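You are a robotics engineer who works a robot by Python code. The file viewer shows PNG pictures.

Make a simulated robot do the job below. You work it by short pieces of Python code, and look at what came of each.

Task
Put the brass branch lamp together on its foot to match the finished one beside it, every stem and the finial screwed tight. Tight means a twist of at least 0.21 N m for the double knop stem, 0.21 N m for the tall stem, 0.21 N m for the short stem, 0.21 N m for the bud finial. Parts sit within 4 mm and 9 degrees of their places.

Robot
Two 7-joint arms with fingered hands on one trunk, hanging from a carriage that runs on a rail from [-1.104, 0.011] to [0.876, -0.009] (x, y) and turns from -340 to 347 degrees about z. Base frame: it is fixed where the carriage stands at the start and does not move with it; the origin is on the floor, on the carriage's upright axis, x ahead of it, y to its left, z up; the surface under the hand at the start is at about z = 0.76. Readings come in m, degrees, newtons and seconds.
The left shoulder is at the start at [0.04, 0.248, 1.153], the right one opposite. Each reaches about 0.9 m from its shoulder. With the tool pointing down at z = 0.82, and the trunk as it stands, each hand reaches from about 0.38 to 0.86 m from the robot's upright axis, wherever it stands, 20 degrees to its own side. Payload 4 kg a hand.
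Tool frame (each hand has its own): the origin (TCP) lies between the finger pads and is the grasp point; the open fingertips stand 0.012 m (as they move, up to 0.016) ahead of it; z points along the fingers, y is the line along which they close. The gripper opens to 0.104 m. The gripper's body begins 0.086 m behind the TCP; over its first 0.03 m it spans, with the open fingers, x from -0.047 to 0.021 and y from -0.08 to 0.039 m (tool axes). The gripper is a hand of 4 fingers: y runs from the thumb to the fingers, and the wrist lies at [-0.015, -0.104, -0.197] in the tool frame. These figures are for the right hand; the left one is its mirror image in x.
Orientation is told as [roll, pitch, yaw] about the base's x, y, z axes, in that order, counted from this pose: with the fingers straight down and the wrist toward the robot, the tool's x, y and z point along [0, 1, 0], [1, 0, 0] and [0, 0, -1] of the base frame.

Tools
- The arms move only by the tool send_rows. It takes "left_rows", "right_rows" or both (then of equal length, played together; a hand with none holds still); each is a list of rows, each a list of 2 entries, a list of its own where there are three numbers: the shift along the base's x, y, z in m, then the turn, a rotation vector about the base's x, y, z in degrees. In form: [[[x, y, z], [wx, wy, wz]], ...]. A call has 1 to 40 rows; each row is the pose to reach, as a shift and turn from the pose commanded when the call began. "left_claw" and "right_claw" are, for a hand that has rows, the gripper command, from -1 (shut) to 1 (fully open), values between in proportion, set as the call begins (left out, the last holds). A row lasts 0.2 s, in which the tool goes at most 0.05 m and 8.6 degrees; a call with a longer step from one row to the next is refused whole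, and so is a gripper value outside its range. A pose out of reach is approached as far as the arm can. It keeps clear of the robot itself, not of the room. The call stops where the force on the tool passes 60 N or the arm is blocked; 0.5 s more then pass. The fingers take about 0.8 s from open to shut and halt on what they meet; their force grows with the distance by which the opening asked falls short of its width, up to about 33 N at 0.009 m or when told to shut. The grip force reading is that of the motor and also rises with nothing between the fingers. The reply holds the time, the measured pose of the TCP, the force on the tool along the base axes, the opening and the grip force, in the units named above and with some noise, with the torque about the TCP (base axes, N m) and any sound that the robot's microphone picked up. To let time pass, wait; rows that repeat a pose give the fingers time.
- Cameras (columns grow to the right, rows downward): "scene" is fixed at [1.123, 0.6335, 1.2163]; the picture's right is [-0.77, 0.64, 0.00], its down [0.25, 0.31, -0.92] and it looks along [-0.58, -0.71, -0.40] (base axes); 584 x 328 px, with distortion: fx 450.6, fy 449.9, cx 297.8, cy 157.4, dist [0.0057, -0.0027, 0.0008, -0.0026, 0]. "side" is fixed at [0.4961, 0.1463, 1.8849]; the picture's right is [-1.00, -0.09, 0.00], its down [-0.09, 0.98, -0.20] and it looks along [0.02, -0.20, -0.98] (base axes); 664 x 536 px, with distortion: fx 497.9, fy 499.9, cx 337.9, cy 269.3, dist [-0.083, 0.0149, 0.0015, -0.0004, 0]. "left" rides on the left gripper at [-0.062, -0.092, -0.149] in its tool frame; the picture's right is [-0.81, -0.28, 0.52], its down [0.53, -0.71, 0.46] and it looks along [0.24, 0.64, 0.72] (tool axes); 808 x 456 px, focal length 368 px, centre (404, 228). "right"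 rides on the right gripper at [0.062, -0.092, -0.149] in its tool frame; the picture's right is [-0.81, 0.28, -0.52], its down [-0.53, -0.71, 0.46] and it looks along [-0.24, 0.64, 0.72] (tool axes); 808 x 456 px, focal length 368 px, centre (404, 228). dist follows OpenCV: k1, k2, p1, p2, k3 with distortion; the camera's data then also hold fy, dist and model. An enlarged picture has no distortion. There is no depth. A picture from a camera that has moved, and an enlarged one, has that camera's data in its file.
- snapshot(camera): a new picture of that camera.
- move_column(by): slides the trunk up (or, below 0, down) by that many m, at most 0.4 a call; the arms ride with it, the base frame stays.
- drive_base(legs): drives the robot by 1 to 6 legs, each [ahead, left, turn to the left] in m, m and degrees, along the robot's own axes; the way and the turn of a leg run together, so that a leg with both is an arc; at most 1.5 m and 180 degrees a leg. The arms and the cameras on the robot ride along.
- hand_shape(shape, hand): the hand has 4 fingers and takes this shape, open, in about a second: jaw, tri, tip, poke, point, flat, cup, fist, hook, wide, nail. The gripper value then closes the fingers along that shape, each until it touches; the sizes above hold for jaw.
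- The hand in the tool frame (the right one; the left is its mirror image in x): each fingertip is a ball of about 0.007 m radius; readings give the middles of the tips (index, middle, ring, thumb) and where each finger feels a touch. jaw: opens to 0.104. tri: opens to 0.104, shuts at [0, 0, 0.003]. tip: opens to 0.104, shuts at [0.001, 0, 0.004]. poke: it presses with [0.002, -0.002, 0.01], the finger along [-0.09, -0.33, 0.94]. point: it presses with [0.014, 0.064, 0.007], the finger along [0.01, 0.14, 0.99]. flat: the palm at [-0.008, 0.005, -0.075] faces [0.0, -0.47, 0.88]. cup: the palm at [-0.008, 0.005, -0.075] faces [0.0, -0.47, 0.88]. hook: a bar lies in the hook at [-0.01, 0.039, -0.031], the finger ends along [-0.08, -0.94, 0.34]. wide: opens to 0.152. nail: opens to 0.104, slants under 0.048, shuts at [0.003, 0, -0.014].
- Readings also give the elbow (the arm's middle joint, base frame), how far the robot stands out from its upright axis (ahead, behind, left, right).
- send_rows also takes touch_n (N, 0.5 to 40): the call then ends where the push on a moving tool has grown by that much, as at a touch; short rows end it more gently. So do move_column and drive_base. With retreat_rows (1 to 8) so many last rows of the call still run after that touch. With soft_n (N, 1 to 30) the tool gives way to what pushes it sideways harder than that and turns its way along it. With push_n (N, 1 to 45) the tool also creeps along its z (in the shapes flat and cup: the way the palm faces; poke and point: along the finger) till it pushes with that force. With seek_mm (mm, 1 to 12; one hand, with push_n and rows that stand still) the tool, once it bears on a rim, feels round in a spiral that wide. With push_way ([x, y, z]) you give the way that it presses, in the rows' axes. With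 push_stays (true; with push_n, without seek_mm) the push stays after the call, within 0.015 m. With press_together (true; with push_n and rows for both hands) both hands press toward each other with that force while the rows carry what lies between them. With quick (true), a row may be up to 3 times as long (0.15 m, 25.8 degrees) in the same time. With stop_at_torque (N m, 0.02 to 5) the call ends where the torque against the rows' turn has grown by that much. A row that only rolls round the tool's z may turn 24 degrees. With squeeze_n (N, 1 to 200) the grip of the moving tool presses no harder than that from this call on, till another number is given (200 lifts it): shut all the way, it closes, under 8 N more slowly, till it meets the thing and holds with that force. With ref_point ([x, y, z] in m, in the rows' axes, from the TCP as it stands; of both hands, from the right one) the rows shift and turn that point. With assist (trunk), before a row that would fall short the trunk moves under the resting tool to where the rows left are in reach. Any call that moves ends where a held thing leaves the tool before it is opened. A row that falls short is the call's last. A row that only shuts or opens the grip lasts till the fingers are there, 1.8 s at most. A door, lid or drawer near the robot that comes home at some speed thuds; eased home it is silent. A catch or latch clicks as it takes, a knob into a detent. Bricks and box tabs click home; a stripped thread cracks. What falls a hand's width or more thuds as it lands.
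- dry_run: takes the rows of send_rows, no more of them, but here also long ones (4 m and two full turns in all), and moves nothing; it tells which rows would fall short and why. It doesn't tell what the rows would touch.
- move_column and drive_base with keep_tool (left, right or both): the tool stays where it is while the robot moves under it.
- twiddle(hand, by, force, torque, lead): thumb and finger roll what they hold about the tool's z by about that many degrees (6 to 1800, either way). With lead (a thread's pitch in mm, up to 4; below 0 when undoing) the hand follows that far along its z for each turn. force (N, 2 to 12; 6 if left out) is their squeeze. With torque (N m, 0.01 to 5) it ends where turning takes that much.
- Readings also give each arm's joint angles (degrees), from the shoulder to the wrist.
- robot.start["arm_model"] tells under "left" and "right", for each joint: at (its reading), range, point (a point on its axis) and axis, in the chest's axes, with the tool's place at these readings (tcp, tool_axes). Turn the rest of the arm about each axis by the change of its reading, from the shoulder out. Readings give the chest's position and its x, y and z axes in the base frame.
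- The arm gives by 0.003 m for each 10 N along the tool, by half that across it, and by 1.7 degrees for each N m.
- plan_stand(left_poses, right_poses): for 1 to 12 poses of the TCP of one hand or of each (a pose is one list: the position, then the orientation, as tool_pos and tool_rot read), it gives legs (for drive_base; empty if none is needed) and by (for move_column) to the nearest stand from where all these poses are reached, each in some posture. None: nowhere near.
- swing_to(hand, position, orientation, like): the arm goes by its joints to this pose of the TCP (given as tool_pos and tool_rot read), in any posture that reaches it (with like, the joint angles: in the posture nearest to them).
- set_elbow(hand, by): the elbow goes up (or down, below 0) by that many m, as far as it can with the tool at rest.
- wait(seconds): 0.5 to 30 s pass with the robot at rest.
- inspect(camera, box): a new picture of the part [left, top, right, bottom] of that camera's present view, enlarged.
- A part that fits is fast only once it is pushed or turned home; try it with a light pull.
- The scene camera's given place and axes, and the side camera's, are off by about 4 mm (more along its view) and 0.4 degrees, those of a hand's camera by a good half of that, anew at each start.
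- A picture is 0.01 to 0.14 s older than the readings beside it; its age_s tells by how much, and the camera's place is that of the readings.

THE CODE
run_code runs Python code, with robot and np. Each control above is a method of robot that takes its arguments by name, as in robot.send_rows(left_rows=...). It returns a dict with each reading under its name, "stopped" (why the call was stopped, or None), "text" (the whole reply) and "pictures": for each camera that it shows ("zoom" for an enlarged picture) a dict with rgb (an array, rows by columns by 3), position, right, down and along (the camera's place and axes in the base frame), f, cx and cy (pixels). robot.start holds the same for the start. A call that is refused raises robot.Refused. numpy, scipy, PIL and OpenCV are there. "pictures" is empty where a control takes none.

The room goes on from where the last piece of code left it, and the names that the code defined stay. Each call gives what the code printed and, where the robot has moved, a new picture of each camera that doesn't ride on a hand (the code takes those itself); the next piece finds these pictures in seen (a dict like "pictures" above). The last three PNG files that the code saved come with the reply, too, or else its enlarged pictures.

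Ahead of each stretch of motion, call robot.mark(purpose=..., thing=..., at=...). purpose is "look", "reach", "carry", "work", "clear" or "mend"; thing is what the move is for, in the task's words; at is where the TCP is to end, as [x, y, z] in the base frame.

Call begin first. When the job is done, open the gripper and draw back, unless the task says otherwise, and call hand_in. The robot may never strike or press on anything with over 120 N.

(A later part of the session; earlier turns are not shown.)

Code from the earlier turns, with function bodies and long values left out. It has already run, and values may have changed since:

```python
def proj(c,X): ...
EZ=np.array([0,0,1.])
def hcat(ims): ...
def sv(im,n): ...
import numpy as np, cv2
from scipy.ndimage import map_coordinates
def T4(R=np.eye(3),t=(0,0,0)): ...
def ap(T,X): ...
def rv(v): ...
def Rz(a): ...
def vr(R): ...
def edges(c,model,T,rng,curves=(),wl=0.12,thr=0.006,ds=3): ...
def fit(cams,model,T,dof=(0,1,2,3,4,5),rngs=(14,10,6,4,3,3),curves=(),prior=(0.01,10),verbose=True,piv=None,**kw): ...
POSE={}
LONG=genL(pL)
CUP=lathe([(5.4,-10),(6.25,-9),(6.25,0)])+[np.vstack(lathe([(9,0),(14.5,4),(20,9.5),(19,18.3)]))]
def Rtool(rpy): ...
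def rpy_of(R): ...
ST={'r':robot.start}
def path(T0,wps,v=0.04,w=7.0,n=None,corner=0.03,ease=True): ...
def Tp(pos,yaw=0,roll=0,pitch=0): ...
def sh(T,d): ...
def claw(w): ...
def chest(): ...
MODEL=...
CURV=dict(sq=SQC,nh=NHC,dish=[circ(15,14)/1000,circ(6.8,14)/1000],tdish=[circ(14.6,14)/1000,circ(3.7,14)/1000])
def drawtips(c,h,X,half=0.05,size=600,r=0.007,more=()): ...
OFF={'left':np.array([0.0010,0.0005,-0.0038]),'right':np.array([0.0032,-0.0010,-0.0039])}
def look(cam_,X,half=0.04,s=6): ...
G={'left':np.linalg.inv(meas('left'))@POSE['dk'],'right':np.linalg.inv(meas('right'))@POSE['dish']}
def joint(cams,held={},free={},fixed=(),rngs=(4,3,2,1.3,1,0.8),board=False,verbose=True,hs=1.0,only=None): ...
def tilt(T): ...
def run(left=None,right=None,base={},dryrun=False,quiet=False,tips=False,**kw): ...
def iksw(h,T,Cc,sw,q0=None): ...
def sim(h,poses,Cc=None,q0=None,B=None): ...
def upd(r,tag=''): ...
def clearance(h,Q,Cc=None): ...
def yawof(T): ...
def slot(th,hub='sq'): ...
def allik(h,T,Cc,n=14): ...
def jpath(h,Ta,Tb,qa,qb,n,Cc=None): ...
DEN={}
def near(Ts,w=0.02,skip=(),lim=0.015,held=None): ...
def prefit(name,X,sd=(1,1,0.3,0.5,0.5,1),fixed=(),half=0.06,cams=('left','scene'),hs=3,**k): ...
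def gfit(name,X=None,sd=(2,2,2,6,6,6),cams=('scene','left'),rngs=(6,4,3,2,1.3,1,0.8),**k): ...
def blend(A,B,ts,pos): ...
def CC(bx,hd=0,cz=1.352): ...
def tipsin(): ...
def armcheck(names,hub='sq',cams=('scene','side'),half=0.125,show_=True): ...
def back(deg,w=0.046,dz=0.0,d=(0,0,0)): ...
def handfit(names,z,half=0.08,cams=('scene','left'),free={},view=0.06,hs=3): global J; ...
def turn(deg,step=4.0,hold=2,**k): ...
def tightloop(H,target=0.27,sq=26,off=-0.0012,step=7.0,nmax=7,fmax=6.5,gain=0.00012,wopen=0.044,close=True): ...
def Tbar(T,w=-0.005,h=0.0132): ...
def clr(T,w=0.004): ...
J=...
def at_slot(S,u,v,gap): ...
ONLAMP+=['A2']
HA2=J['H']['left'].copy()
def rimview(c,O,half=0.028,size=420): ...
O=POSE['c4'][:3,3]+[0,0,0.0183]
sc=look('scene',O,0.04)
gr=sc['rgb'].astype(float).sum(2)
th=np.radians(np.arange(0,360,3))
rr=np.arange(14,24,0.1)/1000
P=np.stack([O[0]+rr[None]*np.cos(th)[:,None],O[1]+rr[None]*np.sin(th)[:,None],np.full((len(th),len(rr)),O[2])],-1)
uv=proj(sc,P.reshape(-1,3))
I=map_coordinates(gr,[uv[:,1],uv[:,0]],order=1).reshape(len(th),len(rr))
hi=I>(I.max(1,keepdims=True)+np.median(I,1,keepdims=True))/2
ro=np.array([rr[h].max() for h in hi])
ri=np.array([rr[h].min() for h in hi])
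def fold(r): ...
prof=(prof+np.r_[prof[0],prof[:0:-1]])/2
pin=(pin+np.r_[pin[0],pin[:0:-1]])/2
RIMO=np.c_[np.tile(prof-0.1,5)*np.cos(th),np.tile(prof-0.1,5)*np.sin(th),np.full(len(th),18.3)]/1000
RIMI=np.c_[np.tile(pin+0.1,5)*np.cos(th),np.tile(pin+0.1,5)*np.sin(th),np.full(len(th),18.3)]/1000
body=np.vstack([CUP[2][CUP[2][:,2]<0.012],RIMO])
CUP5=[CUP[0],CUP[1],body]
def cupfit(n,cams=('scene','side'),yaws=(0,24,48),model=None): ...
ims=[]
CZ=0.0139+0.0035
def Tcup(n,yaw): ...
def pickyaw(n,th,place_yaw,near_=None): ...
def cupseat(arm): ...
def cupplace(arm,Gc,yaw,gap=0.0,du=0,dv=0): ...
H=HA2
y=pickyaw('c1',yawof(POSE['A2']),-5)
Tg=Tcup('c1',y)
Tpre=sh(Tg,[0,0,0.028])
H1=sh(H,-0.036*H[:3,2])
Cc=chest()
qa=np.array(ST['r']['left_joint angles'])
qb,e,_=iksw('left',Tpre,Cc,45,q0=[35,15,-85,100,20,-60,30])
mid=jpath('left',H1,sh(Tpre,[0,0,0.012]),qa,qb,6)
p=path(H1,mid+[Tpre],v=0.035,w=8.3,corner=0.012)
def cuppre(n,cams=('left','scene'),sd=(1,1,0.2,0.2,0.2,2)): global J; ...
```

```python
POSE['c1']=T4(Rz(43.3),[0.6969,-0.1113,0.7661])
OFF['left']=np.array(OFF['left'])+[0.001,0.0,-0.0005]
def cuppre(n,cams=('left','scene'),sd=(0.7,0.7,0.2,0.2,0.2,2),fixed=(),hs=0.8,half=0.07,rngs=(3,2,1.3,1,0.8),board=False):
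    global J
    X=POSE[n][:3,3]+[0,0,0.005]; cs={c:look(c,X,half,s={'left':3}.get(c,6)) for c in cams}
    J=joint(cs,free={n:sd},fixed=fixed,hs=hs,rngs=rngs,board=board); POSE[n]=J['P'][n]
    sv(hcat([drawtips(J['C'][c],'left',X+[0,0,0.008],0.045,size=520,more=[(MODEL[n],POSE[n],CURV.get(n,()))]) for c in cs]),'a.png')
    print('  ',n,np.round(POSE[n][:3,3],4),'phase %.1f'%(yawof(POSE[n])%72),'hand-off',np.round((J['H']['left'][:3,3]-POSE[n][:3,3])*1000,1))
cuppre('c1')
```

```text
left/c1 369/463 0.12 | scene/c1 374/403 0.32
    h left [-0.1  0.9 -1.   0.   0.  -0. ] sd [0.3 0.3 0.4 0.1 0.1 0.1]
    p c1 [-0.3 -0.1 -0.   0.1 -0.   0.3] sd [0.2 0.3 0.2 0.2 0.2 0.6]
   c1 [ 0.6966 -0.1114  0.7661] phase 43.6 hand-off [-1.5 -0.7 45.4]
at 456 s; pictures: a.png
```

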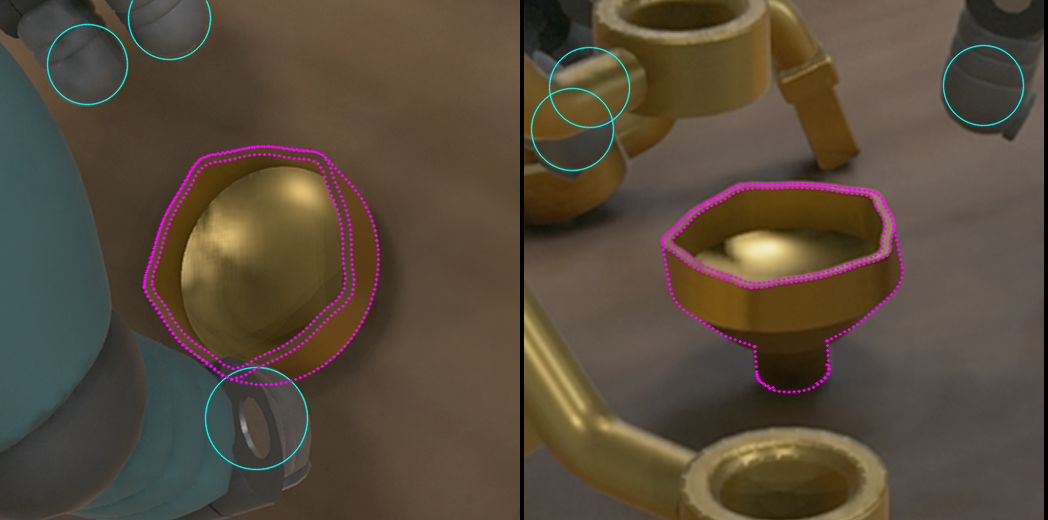

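```python
def cupgrab(n,yaw,sq=10,w=0.047,dz=0.0):
    global J
    Tg=Tcup(n,yaw); Tg=sh(Tg,0.0008*Tg[:3,1]+[0,0,dz]); H=J['H']['left']
    r=run(left=path(H,[sh(Tg,[0,0,0.016]),Tg],n=5,corner=0.004),base={'left':H},quiet=True,touch_n=3)
    cuppre(n,sd=(0.3,0.3,0.1,0.1,0.1,1)); Hh=J['H']['left']; Tn=Tcup(n,yaw); Tn=sh(Tn,0.0008*Tn[:3,1]+[0,0,dz]); print('  err',np.round((Hh-Tn)[:3,3]*1000,1),r['stopped'])
    r=run(left=[Tn,Tn,Tn],base={'left':Hh},left_claw=-1,squeeze_n=sq,quiet=True)
    if r['left_finger_force']<0.8*sq: r=upd(robot.wait(seconds=0.5))
    G['left']=np.linalg.inv(Tn)@POSE[n]; cupg(n)
def cupg(n,sd=(1.5,1.5,1,5,5,4),cams=('scene','left'),free={},fixed=(),X=None,view=0.045,hs=0.8,rngs=(4,3,2,1.3,1,0.8),half=0.07):
    global J
    J=gfit(n,X=X,sd=sd,cams=cams,rngs=rngs,hs=hs,free=free,fixed=fixed,view=view,half=half); tipsin()
y=pickyaw('c1',yawof(POSE['A2']),-5); cupgrab('c1',y)
```

```text
left/c1 277/453 0.10 | scene/c1 371/403 0.32
    h left [ 0.4 -0.2 -0.3 -0.  -0.  -0. ] sd [0.3 0.2 0.5 0.1 0.1 0.1]
    p c1 [-0.   0.  -0.   0.  -0.  -0.1] sd [0.1 0.2 0.1 0.1 0.1 0.6]
   c1 [ 0.6966 -0.1114  0.7661] phase 43.6 hand-off [ 0.8 -0.5 16.2]
  err [ 0.2 -0.  -1.2] None
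   scene/left 299/396 0.35 | left/left 182/450 0.12
    h left [ 0.1 -0.2 -0.1  0.  -0.  -0. ] sd [0.5 0.6 0.6 0.1 0.1 0.1]
    g left [ 0.6 -1.8  0.6  2.6 -1.3  0.7] sd [0.2 0.3 0.5 0.4 0.3 0.9]
   c1 rel F [-189.  -189.8    9.9] tilt [ 1. -3.]
   in-hand change: deg [ 2.3  1.8 -0.7] tips [[-8.4, 22.7, 4.1], [8.5, 22.8, 3.7], [0.5, -25.2, 2.9]] touch [[-6.3, 18.2, 3.9], [6.6, 17.7, 4.2], None, [1.2, -19.5, 2.5]] 7.9
   tips in part [[-4.1, -22.4, 13.9], [12.5, -19.3, 13.7], [-4.5, 26.3, 12.8]] part yaw 43.9
at 459 s; pictures: scene, side, a.png
```

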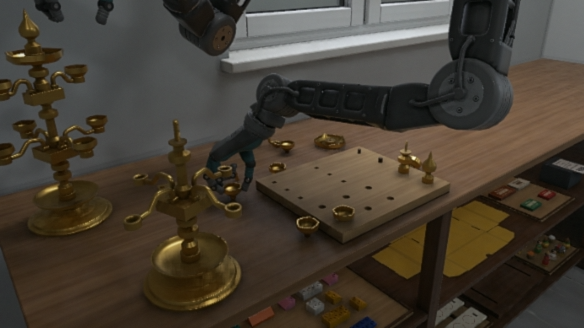

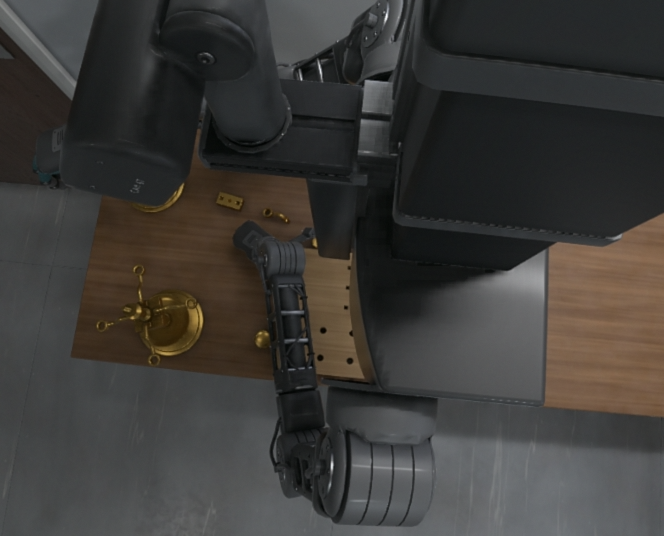

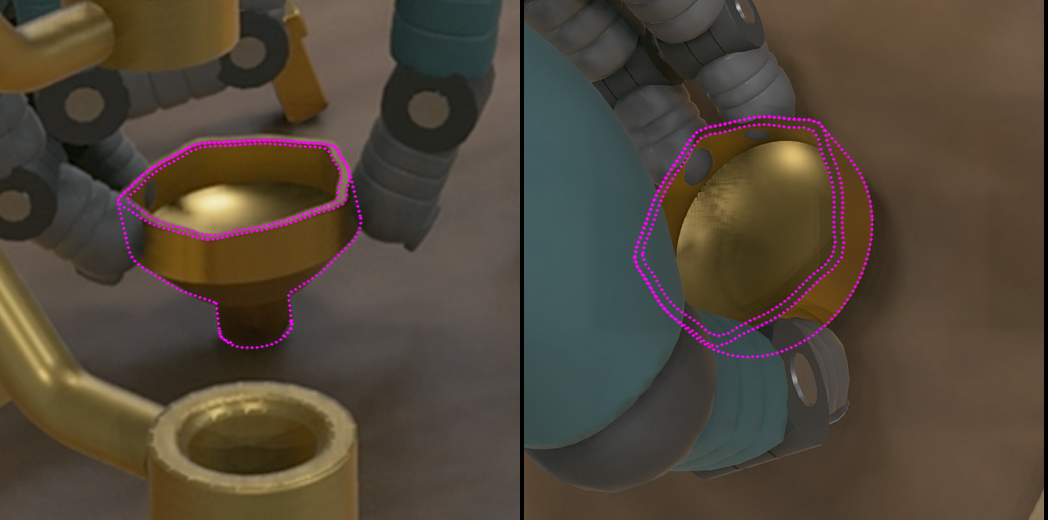

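```python
def cuprep(n,arm):
    P0=POSE[arm]; POSE[arm]=J['P'].get(arm,P0); S=cupseat(arm); E=np.linalg.inv(S)@J['W']['left']; POSE[arm]=P0
    print('   peg tip in ring frame',np.round(ap(E,[0,0,-0.010])*1000,1),'tilt',tilt(E),'spout %.1f'%((yawof(E)+36)%72-36))
def cupover(n,arm,py,via,gap=0.018,v=0.035):
    H=J['H']['left']; Gc=G['left']; Tpre=cupplace(arm,Gc,py,gap=gap)
    ts=np.linspace(0,1,len(via)+2)[1:-1]
    wp=[sh(H,[0,0,0.03])]+blend(H,Tpre,ts,via)+[sh(Tpre,0.014*EZ),Tpre]
    p=path(H,wp,v=v,w=7,corner=0.015); print(len(p)); nr=near(p[2:],w=0.034,skip=(n,),held=(n,Gc),lim=0.025); Q=sim('left',p)
    if run(left=p,base={'left':H},dryrun=True) and min([v_[0] for v_ in nr.values()]+[99])>4:
        robot.mark(purpose='carry',thing='cup to the ring of an arm',at=cupplace(arm,Gc,py)[:3,3].round(3).tolist())
        r=run(left=p,base={'left':H},quiet=True); cupat(n,arm)
def cupat(n,arm,sd=(1,1,1,3,3,3),cams=('scene','left'),fixed=('sq',)):
    S=cupseat(arm); cupg(n,sd=sd,free={arm:(0.7,0.7,0.3,1,1,2)},X=S[:3,3]-0.012*S[:3,0]+[0,0,0.012],cams=cams,fixed=fixed,half=0.085,hs=1.2); cuprep(n,arm)
Hk=J; armcheck(['A1','A2','A3','A4'],show_=False)
cupover('c1','A2',-5,[[0.74,-0.10,0.91],[0.85,-0.05,0.968]])
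```

```text
sq [  0.   -1.4 129.5] yaw 18.4 [0.3 1.5]
   A1 -161 [1.  0.6 0.8] [2.8 5.9 0.7]
   A2 -70 [0.5 0.5 0.2] [1.4 4.6 1.1]
   A3 20 [ 0.8  1.  -0.2] [0.5 4.1 1.4]
   A4 109 [1.5 0.4 0.2] [-0.9  4.2  1. ]
14
  near {'A2': (np.float64(8.1), 'held', 11)}
  sim left [ 27.  13. -54. 101.  -1. -83.  50.] e 0.000 sw 33 min j2 13 elb [0.61 0.29 1.07] {}
14 rows: every row is in reach
   scene/left 174/394 0.23 | scene/A2 293/342 0.19 | scene/sq 243/381 0.25 | left/left 176/449 0.10 | left/A2 169/346 0.15 | left/sq 99/269 0.27
    h left [ 0.1  0.6  1.6  0.1  0.  -0. ] sd [0.3 0.3 0.4 0.1 0.1 0.1]
    g left [-0.   0.2 -0.2 -0.6  1.7 -1.2] sd [0.2 0.2 0.4 0.4 0.5 0.9]
    p A2 [-0.3  0.1 -0.  -0.2  0.9 -0.1] sd [0.2 0.2 0.2 0.2 0.4 0.2]
   c1 rel F [ 30.1 -88.3 176.3] tilt [ 0.  -3.2]
   in-hand change: deg [-0.2 -1.9  1.1] tips [[-9.3, 21.7, 4.4], [7.6, 22.7, 4.2], [0.6, -24.2, 2.3]] touch [[-6.8, 18.0, 3.4], [6.6, 18.5, 4.1], None, [1.3, -19.1, 3.2]] 9.6
   tips in part [[-5.0, -22.1, 13.4], [11.8, -19.5, 13.6], [-5.0, 24.9, 13.8]] part yaw 72.4
   peg tip in ring frame [-0.7  0.   9.7] tilt [-1.7 -0.5] spout -0.9
at 462 s; pictures: scene, side, a.png
```

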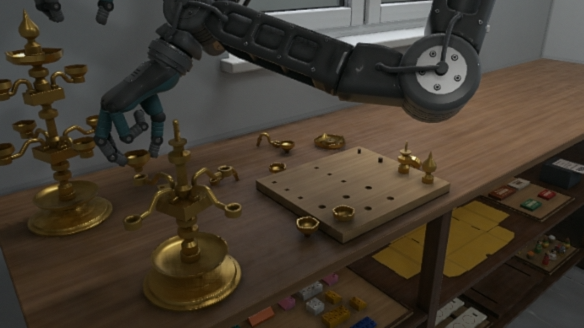

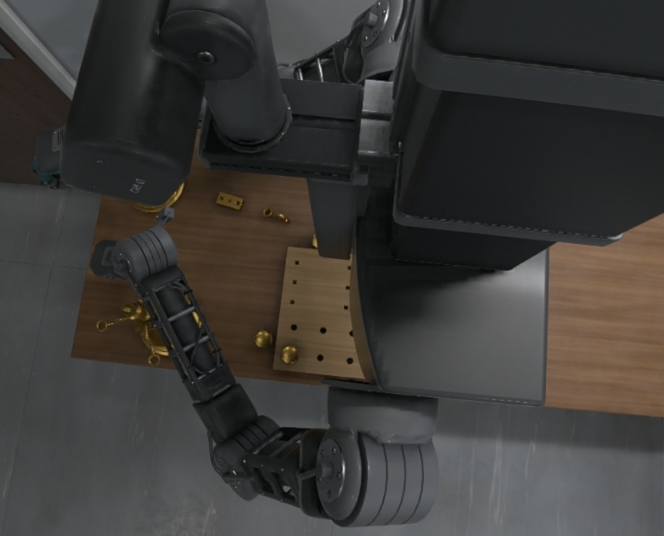

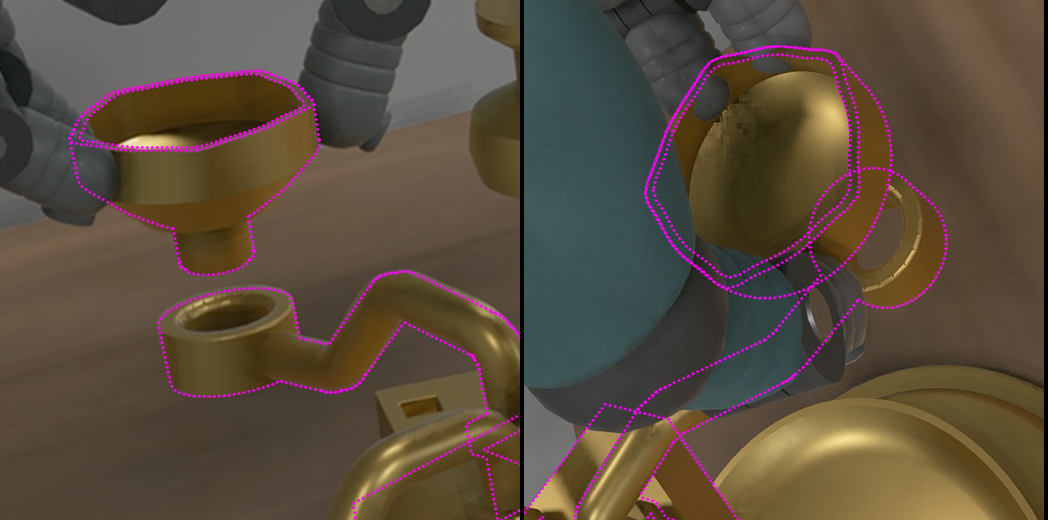

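```python
import inspect as _i
POSE['A2']=J['P']['A2']; H=J['H']['left']
T1=cupplace('A2',G['left'],-5,gap=0.012); T2=cupplace('A2',G['left'],-5,gap=-0.0005)
print(np.round((T1-H)[:3,3]*1000,1),np.round(vr(T1[:3,:3]@H[:3,:3].T),1),np.round((T2-H)[:3,3]*1000,1))
robot.mark(purpose='carry',thing='cup into the ring of an arm',at=T2[:3,3].round(3).tolist())
r=run(left=path(H,[T1,T2],n=7,corner=0.003),base={'left':H},touch_n=2.5)
cupat('c1','A2')
```

```text
[ 0.5 -0.8 -7.7] [1.5 0.9 0.9] [  0.3   0.2 -20.2]
   left rows 7 err mm [-1.3 -1.   0.1] deg [-0.4 -0.3 -0.4]
t=463.7  {'left joints allow a turn': [190.0, -60.0], 'stands out': [0.591, 0.094, 0.365, 0.381], 'chest position': [0.4064, -0.0041, 1.3532], 'stops so far': 2}
  left tool_pos=[0.9129,-0.0125,0.9337] tool_rot=[4.1,-1.0,-5.0] force=[-0.9,0.0,0.5] torque=[0.01,0.03,-0.02] width=0.0311 finger_force=9.6 joint angles=[26.9,12.4,-55.0,98.6,-2.7,-82.6,50.5] elbow=[0.6107,0.2877,1.073]
   scene/left 225/394 0.26 | scene/A2 251/341 0.18 | scene/sq 250/381 0.26 | left/left 181/448 0.12 | left/A2 135/359 0.18 | left/sq 112/275 0.22
    h left [ 1.1  0.6 -0.3  0.  -0.  -0.1] sd [0.3 0.3 0.4 0.1 0.1 0.1]
    g left [ 0.1  0.3  0.2  0.4  0.  -0.5] sd [0.2 0.3 0.4 0.4 0.4 0.9]
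    p A2 [ 0.   0.3 -0.1 -0.2  0.8 -0.3] sd [0.2 0.2 0.1 0.3 0.4 0.2]
   c1 rel F [ 29.8 -88.  156.2] tilt [ 1.1 -4.4]
   in-hand change: deg [0.4 0.1 0.5] tips [[-9.3, 21.7, 4.4], [8.9, 22.9, 4.1], [0.6, -24.2, 2.3]] touch [[-7.1, 18.3, 4.2], [7.0, 17.6, 3.9], None, [2.1, -19.2, 2.9]] 9.6
   tips in part [[-4.9, -22.3, 13.3], [13.1, -19.5, 13.6], [-5.3, 24.7, 13.4]] part yaw 72.3
   peg tip in ring frame [  0.5  -0.2 -10.3] tilt [-0.3 -0.7] spout -0.6
at 465 s; pictures: scene, side, a.png
```

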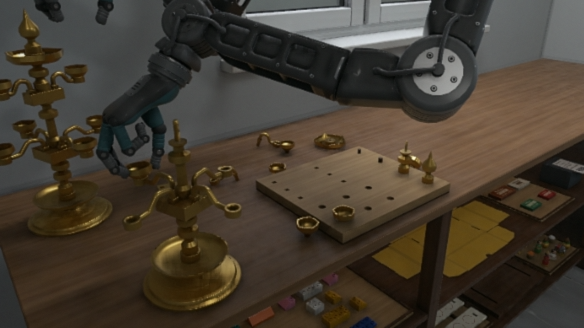

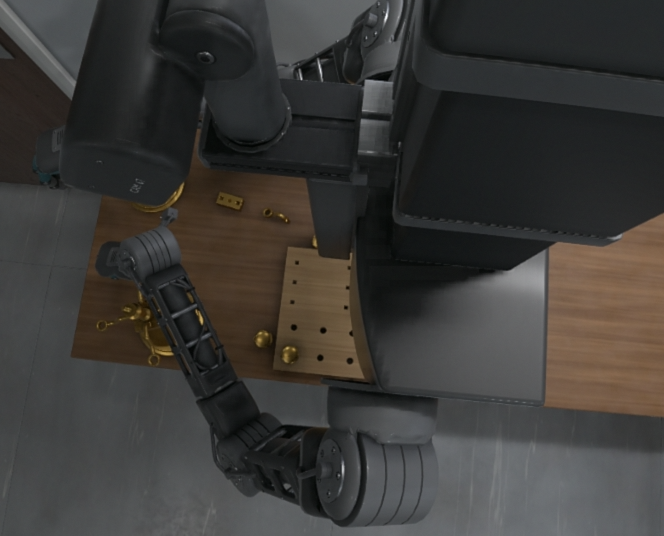

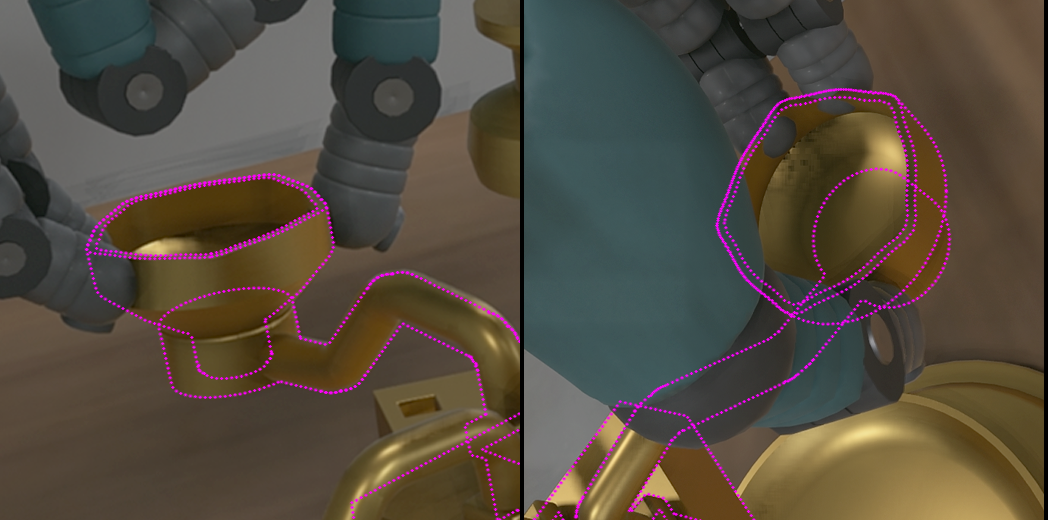

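```python
POSE['c1']=J['W']['left'].copy(); POSE['A2']=J['P']['A2']
print({k:np.round(v[:3,3],4).tolist() for k,v in POSE.items()}); print(ONLAMP, CZ)
```

```text
{'A1': [0.867, 0.0694, 0.9065], 'A4': [0.8798, 0.0974, 0.9059], 'A3': [0.9067, 0.0844, 0.9055], 'A5': [0.6498, -0.1803, 0.7738], 'A6': [0.4846, -0.3241, 0.773], 'A2': [0.8938, 0.0576, 0.9058], 'c1': [0.9169, -0.0098, 0.9124], 'c2': [0.5636, -0.1342, 0.7662], 'c3': [0.4546, -0.241, 0.7662], 'c4': [0.6685, 0.0979, 0.7665], 'c5': [0.6045, 0.1255, 0.7796], 'c6': [0.2909, 0.0367, 0.7668], 'tall': [0.887, 0.0781, 0.9056], 'dk': [0.887, 0.0781, 0.8104], 'short': [0.3527, 0.0625, 0.7804], 'fin': [0.3535, 0.1279, 0.779], 'dish': [0.887, 0.0781, 0.7962], 'tdish': [0.3273, -0.2102, 0.7562], 'foot': [0.887, 0.0781, 0.7562], 'sq': [0.8871, 0.0768, 0.8857], 'nh': [0.7869, -0.2143, 0.7562], 'stud': [0.887, 0.0781, 0.7562], 'board': [0.3164, -0.1126, 0.7562]}
['foot', 'stud', 'dish', 'dk', 'sq', 'A4', 'A1', 'A3', 'tall', 'A2'] 0.0174
at 465 s; pictures: none, as the robot has not moved
```

```python
ONLAMP.append('c1')
def Tseat(arm,yaw): 
    S=cupseat(arm); return T4(S[:3,:3]@Rz(yaw-yawof(S)).T.T@Rtool([0,0,0]) if False else Rtool([0,0,yaw]),S[:3,3]+[0,0,CZ])
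for bx in (0.25,0.32,0.405):
    print('== bx',bx)
    for nm,T in (('c4',Tcup('c4',-79)),('A3',Tseat('A3',-60)),('c5',Tcup('c5',-26)),('A4',Tseat('A4',-5)),('c2',Tcup('c2',0)),('A1',Tseat('A1',-80))):
        Cc=CC(bx,0,1.353); qs=allik('left',T,Cc,6)
        print(nm,[ (np.round(q).astype(int).tolist(),{k:v for k,v in clearance('left',q,Cc).items() if k!='table'}) for q in qs[:2]])
```

```text
== bx 0.25
c4 [([13, 30, -44, 88, -118, 54, 125], {}), ([10, 27, -38, 88, 59, -58, -58], {})]
A3 []
c5 [([-5, 39, -46, 112, 3, -46, 33], {})]
A4 [([28, 25, -37, 91, 17, -67, 31], {})]
c2 [([22, 1, -87, 82, -16, -81, 89], {}), ([17, 1, -82, 82, 160, 79, -95], {})]
A1 [([37, 19, -43, 78, -116, 70, 131], {}), ([36, 19, -42, 78, 64, -71, -49], {})]
== bx 0.32
c4 [([4, 35, -43, 100, -124, 51, 130], {}), ([4, 35, -44, 100, 56, -51, -50], {})]
A3 [([46, 17, -41, 59, -117, 62, 137], {}), ([46, 18, -43, 59, 64, -61, -43], {})]
c5 [([-14, 44, -47, 119, -8, -46, 42], {})]
A4 [([19, 31, -37, 106, 15, -70, 37], {})]
c2 [([10, 2, -85, 87, -27, -84, 88], {}), ([22, 2, -97, 87, -15, -88, 98], {})]
A1 [([28, 26, -44, 95, -119, 70, 139], {}), ([28, 26, -44, 95, 61, -70, -41], {})]
== bx 0.405
c4 [([-8, 41, -44, 111, -132, 46, 137], {}), ([-11, 38, -40, 111, 48, -49, -47], {})]
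A3 [([34, 28, -42, 85, -120, 62, 150], {}), ([31, 26, -38, 85, 57, -65, -32], {})]
c5 [([-4, 55, -73, 124, -27, -51, 70], {})]
A4 [([6, 37, -35, 121, 9, -73, 42], {})]
c2 [([0, 2, -88, 90, -37, -87, 90], {}), ([18, 0, -105, 90, -19, -94, 105], {})]
A1 [([16, 31, -41, 112, -126, 71, 146], {}), ([16, 31, -41, 112, 54, -71, -34], {})]
at 465 s; pictures: none, as the robot has not moved
```

```python
print('pick yaw',pickyaw('c4',20,-60,-79), yawof(cupseat('A3')))
y4=pickyaw('c4',yawof(cupseat('A3')),-60,-79); print(y4)
H=J['H']['left']; Tpre=sh(Tcup('c4',y4),[0,0,0.028])
via=[[0.85,-0.025,0.965],[0.76,0.0,0.95],[0.70,0.06,0.89]]
wp=[sh(H,[0,0,0.025])]+blend(H,Tpre,[0.15,0.45,0.8],via)+[sh(Tpre,[0,0,0.02]),Tpre]
p=path(H,wp,v=0.035,w=7,corner=0.015); print(len(p))
nr=near(p[1:],w=0.054,lim=0.025); Q=sim('left',p)
run(left=[H,H]+p,base={'left':H},dryrun=True)
```

```text
pick yaw -79.54367332867167 19.84841042449603
-79.3920837531677
17
  near {'c1': (np.float64(14.6), 'middle', 0), 'c4': (np.float64(19.5), 'middle', 15)}
  sim left [ 21.  56. -77. 117.  45. -33. -18.] e 0.000 sw 75 min j2 12 elb [0.53 0.49 1.16] {}
19 rows: every row is in reach
at 468 s; pictures: scene, side
```

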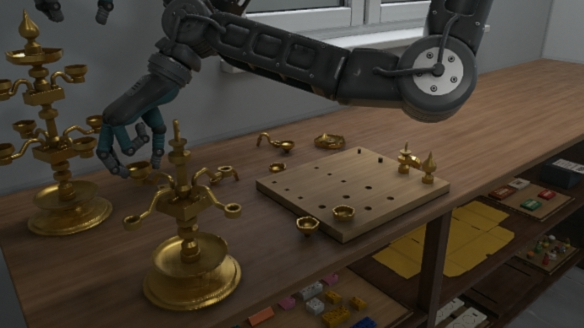

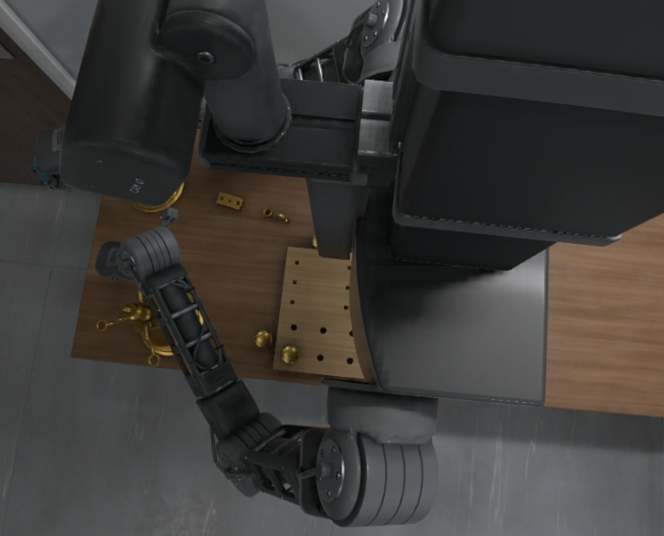

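```python
robot.mark(purpose='clear',thing='cup in its ring',at=sh(H,[0,0,0.025])[:3,3].round(3).tolist())
r=run(left=[H],base={'left':H},left_claw=claw(0.054),quiet=True); print(r['left_width'],r['left_finger_force'])
robot.mark(purpose='reach',thing='cup',at=Tcup('c4',y4)[:3,3].round(3).tolist())
r=run(left=p,base={'left':H})
cuppre('c4')
```

```text
0.0536 0.0
   left rows 17 err mm [-1.7 -1.9 -1.7] deg [-0.   0.1  0.3]
t=472.7  {'left joints allow a turn': [230.0, -150.0], 'stands out': [0.591, 0.094, 0.572, 0.381], 'chest position': [0.4064, -0.0042, 1.3533], 'stops so far': 2}
  left tool_pos=[0.6648,0.0955,0.8145] tool_rot=[-0.1,0.0,-79.1] force=[0.6,-0.9,0.1] torque=[0.02,0.01,-0.02] width=0.0539 finger_force=0.1 joint angles=[19.6,55.8,-76.2,117.6,44.3,-33.2,-17.7] elbow=[0.5294,0.495,1.1598]
   left/c4 379/461 0.08 | scene/c4 407/412 0.25
    h left [ 0.9  1.3 -0.2  0.  -0.  -0. ] sd [0.3 0.3 0.4 0.1 0.1 0.1]
    p c4 [-0.5 -0.4 -0.  -0.1  0.1  0.7] sd [0.2 0.2 0.2 0.2 0.2 0.6]
   c4 [0.668  0.0975 0.7665] phase 1.2 hand-off [-0.3 -0.2 43.6]
at 473 s; pictures: scene, side, a.png
```

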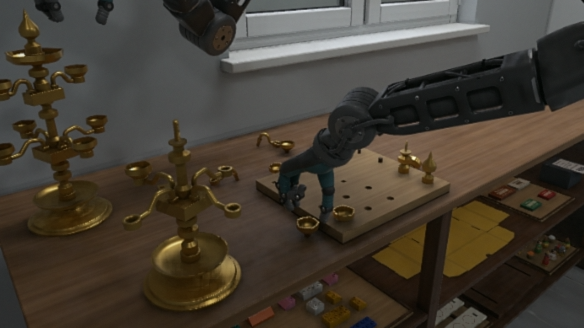

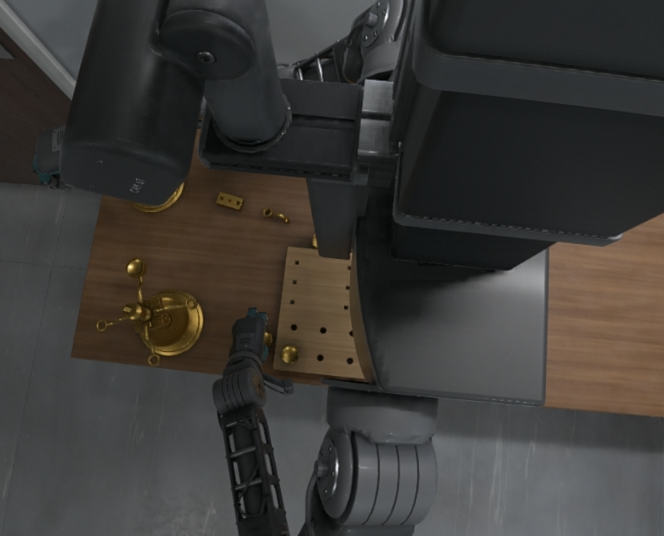

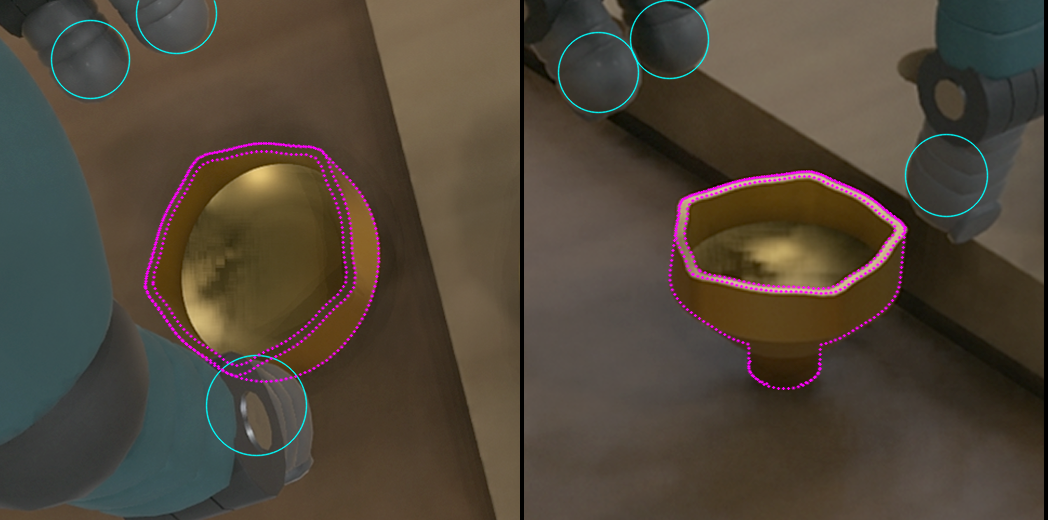

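```python
y4=pickyaw('c4',yawof(cupseat('A3')),-60,-79); print(y4)
nr=near([Tcup('c4',y4)],w=0.054,lim=0.02)
if min([v[0] for k,v in nr.items() if k!='c4']+[99])>3: cupgrab('c4',y4)
```

```text
-78.68992129616547
  near {'c4': (np.float64(6.7), 'thumb', 0), 'board': (np.float64(17.4), 'thumb', 0)}
   left/c4 317/454 0.09 | scene/c4 409/412 0.24
    h left [-0.7 -0.  -0.9  0.  -0.  -0. ] sd [0.2 0.3 0.4 0.1 0.1 0.1]
    p c4 [ 0.   0.1  0.  -0.   0.   0.1] sd [0.1 0.1 0.1 0.1 0.1 0.5]
   c4 [0.668  0.0975 0.7665] phase 1.2 hand-off [ 0.6 -0.3 18.7]
  err [0.4 0.4 1.3] None
   scene/left 278/411 0.18 | left/left 211/453 0.10
    h left [-0.2  0.4 -0.3 -0.   0.  -0. ] sd [0.6 0.5 0.5 0.1 0.1 0.1]
    g left [-1.4 -0.2  0.2  0.8  0.4 -0.1] sd [0.2 0.3 0.5 0.4 0.3 0.8]
   c4 rel F [-219.7   19.6   10.3] tilt [ 0.3 -0.8]
   in-hand change: deg [ 0.9 -0.2  0.1] tips [[-9.4, 21.9, 4.0], [8.1, 22.5, 3.5], [-0.3, -24.9, 2.7]] touch [[-7.1, 17.3, 3.8], [6.1, 16.7, 3.9], None, [-0.6, -20.3, 3.1]] 7.5
   tips in part [[-4.0, -23.7, 13.4], [13.4, -21.2, 14.1], [-3.3, 24.0, 14.1]] part yaw 1.3
at 476 s; pictures: scene, side, a.png
```

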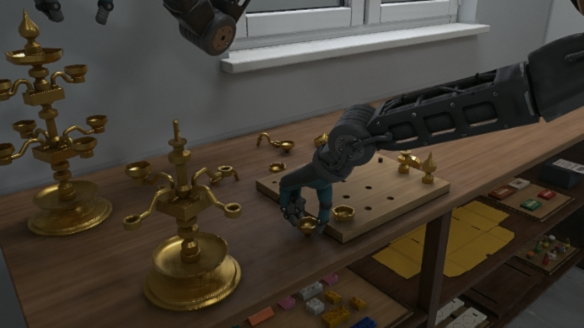

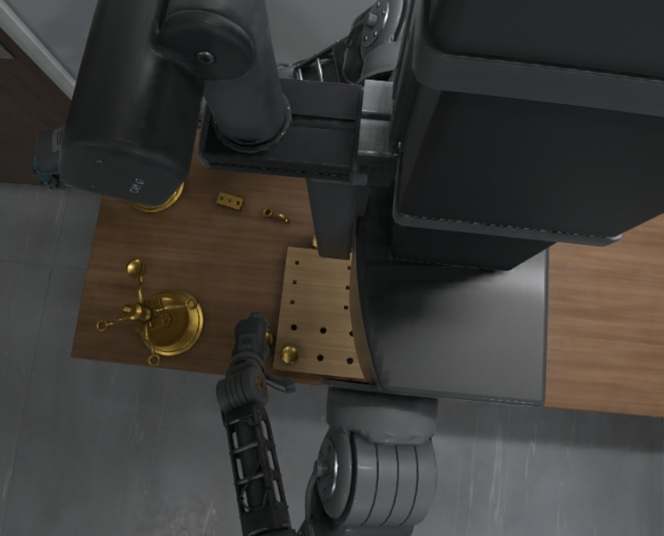

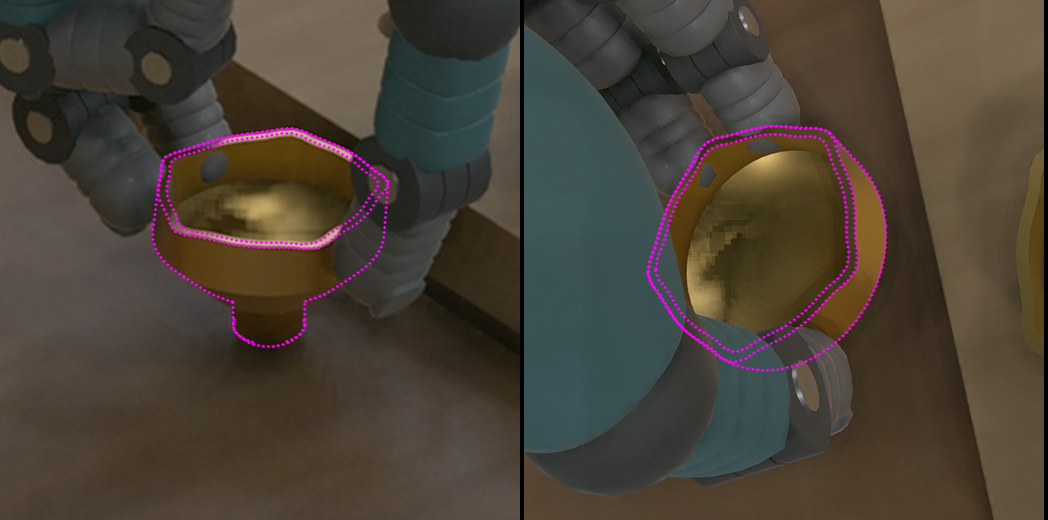

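```python
cupover('c4','A3',-60,[[0.70,0.115,0.90],[0.78,0.15,0.975],[0.88,0.165,0.985],[0.95,0.135,0.982]])
```

```text
18
  near {'A3': (np.float64(8.0), 'held', 15), 'tall': (np.float64(19.0), 'index', 9)}
  sim left [ 49.  38. -64.  84.  77. -53. -25.] e 0.000 sw 69 min j2 38 elb [0.67 0.42 1.19] {}
18 rows: every row is in reach
   scene/left 197/416 0.12 | scene/A3 328/385 0.16 | scene/sq 247/394 0.24 | left/left 176/453 0.06 | left/A3 241/310 0.13 | left/sq 147/265 0.26
    h left [ 1.4  0.9 -0.9 -0.  -0.   0. ] sd [0.2 0.3 0.5 0.1 0.1 0.1]
    g left [-0.2 -0.3  0.2  0.5 -0.4  0.6] sd [0.2 0.2 0.4 0.3 0.3 0.8]
    p A3 [-0.3 -0.5  0.1 -0.3  0.3 -0.7] sd [0.1 0.2 0.2 0.4 0.2 0.2]
   c4 rel F [ 88.4  30.4 174.7] tilt [4.3 0.2]
   in-hand change: deg [ 0.4  0.5 -0.6] tips [[-9.4, 21.9, 4.0], [9.3, 21.7, 2.1], [-0.3, -24.9, 2.7]] touch [[-7.9, 16.4, 4.8], [7.0, 16.2, 3.4], None, [-1.6, -19.2, 2.5]] 9.5
   tips in part [[-4.0, -23.3, 13.5], [14.4, -19.9, 15.3], [-2.7, 24.4, 13.7]] part yaw 19.8
   peg tip in ring frame [1.1 1.  8.1] tilt [-0.4 -0.8] spout 0.7
at 480 s; pictures: scene, side, a.png
```

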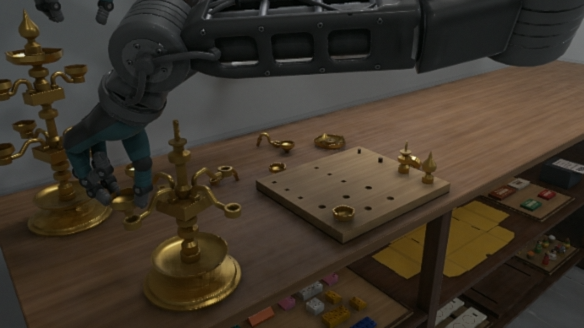

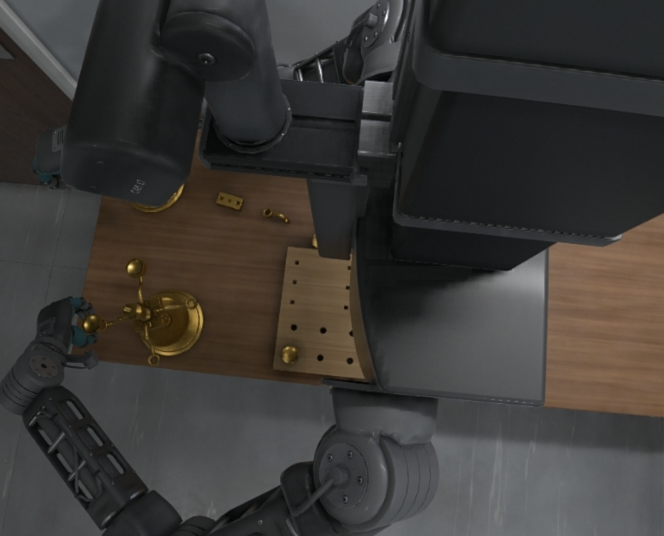

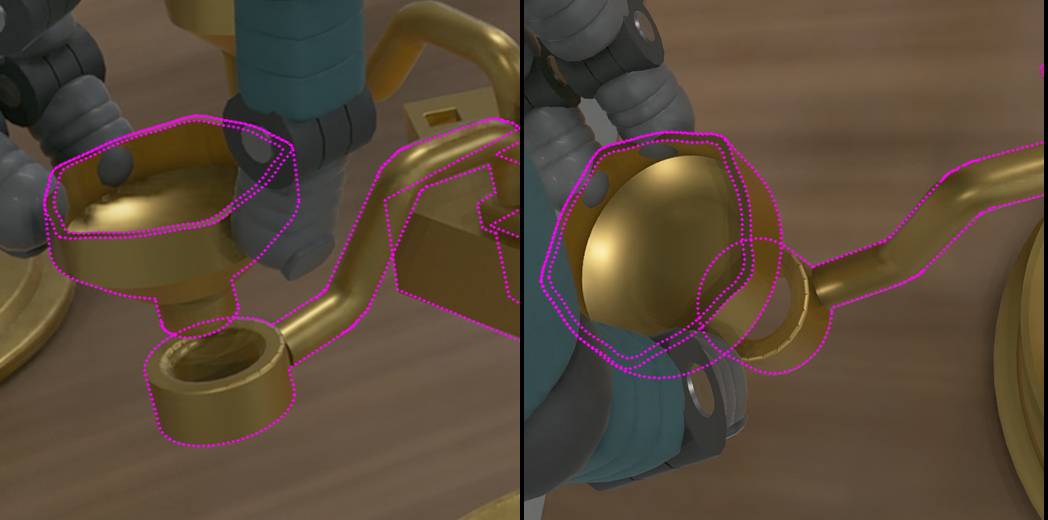

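```python
def cupdown(n,arm,py):
    POSE[arm]=J['P'][arm]; H=J['H']['left']
    T1=cupplace(arm,G['left'],py,gap=0.0115); T2=cupplace(arm,G['left'],py,gap=-0.0005)
    print(np.round((T1-H)[:3,3]*1000,1),np.round(vr(T1[:3,:3]@H[:3,:3].T),1))
    r=run(left=path(H,[T1,T2],n=7,corner=0.003),base={'left':H},touch_n=2.5)
    cupat(n,arm); return r
r=cupdown('c4','A3',-60)
```

```text
[-1.2 -1.1 -6.6] [-1.   0.1 -0.6]
   left rows 7 err mm [-1.3 -2.1  0.7] deg [0.4 0.  0.2]
t=481.7  {'left joints allow a turn': [80.0, -140.0], 'stands out': [0.627, 0.094, 0.504, 0.381], 'chest position': [0.4064, -0.0041, 1.3524], 'stops so far': 2}
  left tool_pos=[0.9729,0.1053,0.9342] tool_rot=[-4.4,0.2,-61.1] force=[0.0,-0.5,-1.0] torque=[0.0,0.0,-0.01] width=0.03 finger_force=9.8 joint angles=[48.2,37.3,-63.6,82.7,78.6,-52.2,-27.4] elbow=[0.6651,0.4136,1.1792]
   scene/left 167/416 0.16 | scene/A3 228/385 0.14 | scene/sq 246/394 0.23 | left/left 170/453 0.08 | left/A3 222/313 0.14 | left/sq 147/248 0.21
    h left [ 1.6  0.4 -1.3 -0.1 -0.   0.1] sd [0.1 0.3 0.4 0.1 0.1 0.1]
    g left [-0.   0.6  0.3  1.  -1.9  0. ] sd [0.2 0.3 0.4 0.4 0.4 0.8]
    p A3 [-0.  -0.4  0.  -0.1  0.4 -0.3] sd [0.1 0.2 0.2 0.5 0.3 0.3]
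   c4 rel F [ 86.5  28.  155.9] tilt [ 2.9 -0.7]
   in-hand change: deg [0.6 2.  0. ] tips [[-9.2, 21.7, 3.5], [8.4, 21.1, 3.2], [-0.3, -24.9, 2.7]] touch [[-7.2, 17.4, 4.8], [5.2, 15.6, 3.3], None, [-2.3, -19.8, 3.0]] 9.8
   tips in part [[-3.5, -23.5, 14.2], [13.8, -20.0, 13.8], [-2.4, 23.9, 13.1]] part yaw 19.4
   peg tip in ring frame [  0.4  -0.  -10.3] tilt [-2.4 -1.1] spout 0.7
at 483 s; pictures: scene, side, a.png
```

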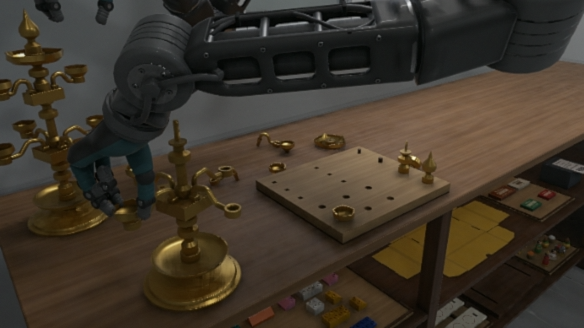

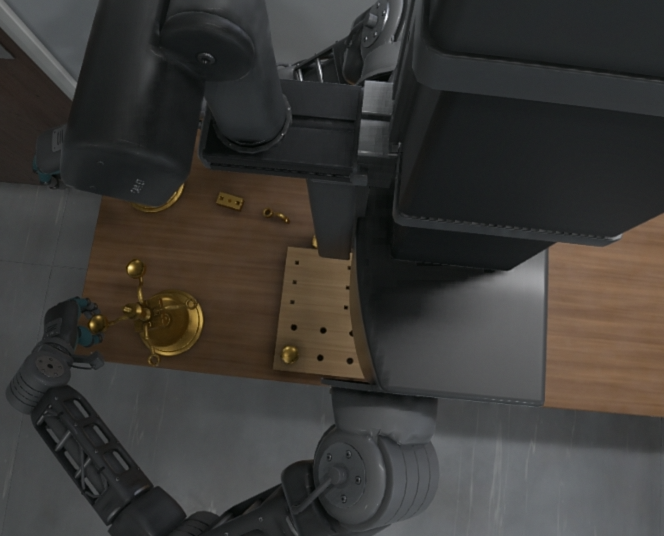

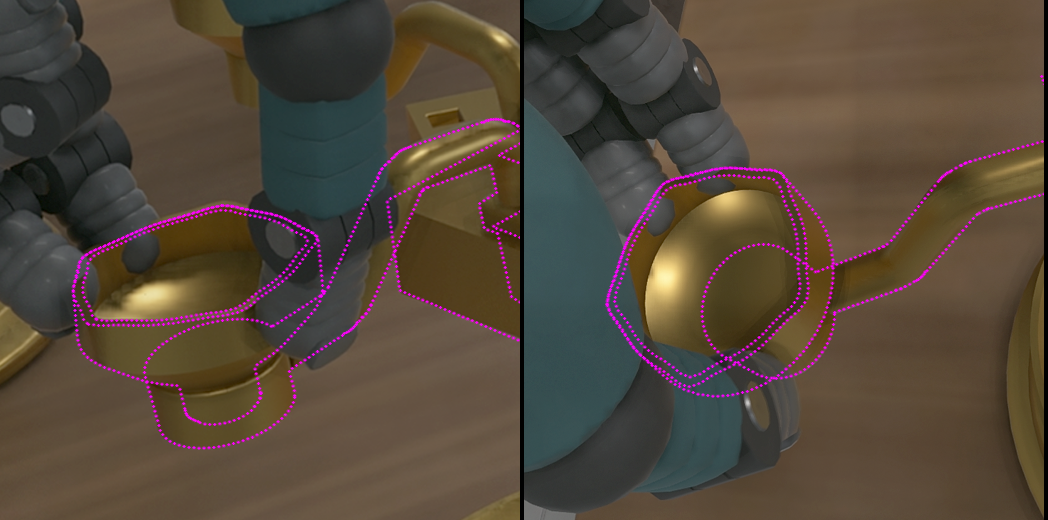

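```python
def cupnext(n,arm,m,ym,via,ts,go=True,w=0.054):
    """let go of cup n (on arm), go above cup m"""
    POSE[n]=J['W']['left'].copy(); POSE[arm]=J['P'][arm]
    if n not in ONLAMP: ONLAMP.append(n)
    H=J['H']['left']; Tpre=sh(Tcup(m,ym),[0,0,0.028])
    wp=[sh(H,[0,0,0.025])]+blend(H,Tpre,ts,via)+[sh(Tpre,[0,0,0.02]),Tpre]
    p=path(H,wp,v=0.035,w=7,corner=0.015); print(len(p))
    nr=near([H]+p,w=w,lim=0.025); Q=sim('left',p)
    ok=run(left=p+[Tcup(m,ym)],base={'left':H},dryrun=True) and min([v[0] for k,v in nr.items() if k not in(n,m)]+[99])>5
    if ok and go:
        robot.mark(purpose='clear',thing='cup in its ring',at=sh(H,[0,0,0.025])[:3,3].round(3).tolist())
        r=run(left=[H],base={'left':H},left_claw=claw(w),quiet=True); print(r['left_width'],r['left_finger_force'])
        robot.mark(purpose='reach',thing='cup',at=Tcup(m,ym)[:3,3].round(3).tolist())
        r=run(left=p,base={'left':H}); cuppre(m)
    return ok
y5=pickyaw('c5',yawof(cupseat('A4')),-5,-26); print(y5)
cupnext('c4','A3','c5',y5,[[0.95,0.15,0.98],[0.86,0.18,0.98],[0.74,0.16,0.94],[0.65,0.135,0.88]],[0.1,0.3,0.6,0.85])
```

```text
-25.237310728198437
19
  near {'A3': (np.float64(17.1), 'thumb', 0), 'c4': (np.float64(5.7), 'thumb', 0), 'c5': (np.float64(19.9), 'thumb', 19)}
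  sim left [ -7.  58. -71. 130. -26. -54.  69.] e 0.000 sw 39 min j2 37 elb [0.44 0.5  1.15] {}
20 rows: every row is in reach
0.0542 0.1
   left rows 19 err mm [-2.9 -0.6  2.8] deg [ 0.1 -0.   0. ]
t=491.1  {'left joints allow a turn': [290.0, -130.0], 'stands out': [0.591, 0.094, 0.58, 0.381], 'chest position': [0.4058, -0.0054, 1.3529], 'stops so far': 2}
  left tool_pos=[0.5996,0.1244,0.8321] tool_rot=[0.1,0.0,-25.2] force=[-0.1,-0.1,0.4] torque=[0.02,-0.01,-0.03] width=0.0542 finger_force=0.0 joint angles=[-5.7,58.2,-72.5,131.1,-26.7,-55.3,69.8] elbow=[0.4449,0.5054,1.1582]
   left/c5 431/462 0.10 | scene/c5 369/408 0.30
    h left [-0.2  1.2 -0.3  0.  -0.   0. ] sd [0.3 0.2 0.4 0.1 0.1 0.1]
    p c5 [-0.3 -0.1 -0.   0.1 -0.   0.2] sd [0.2 0.2 0.2 0.2 0.2 0.5]
   c5 [0.6042 0.1254 0.7796] phase 17.4 hand-off [-2.9  0.7 48. ]
at 491 s; pictures: scene, side, a.png
```

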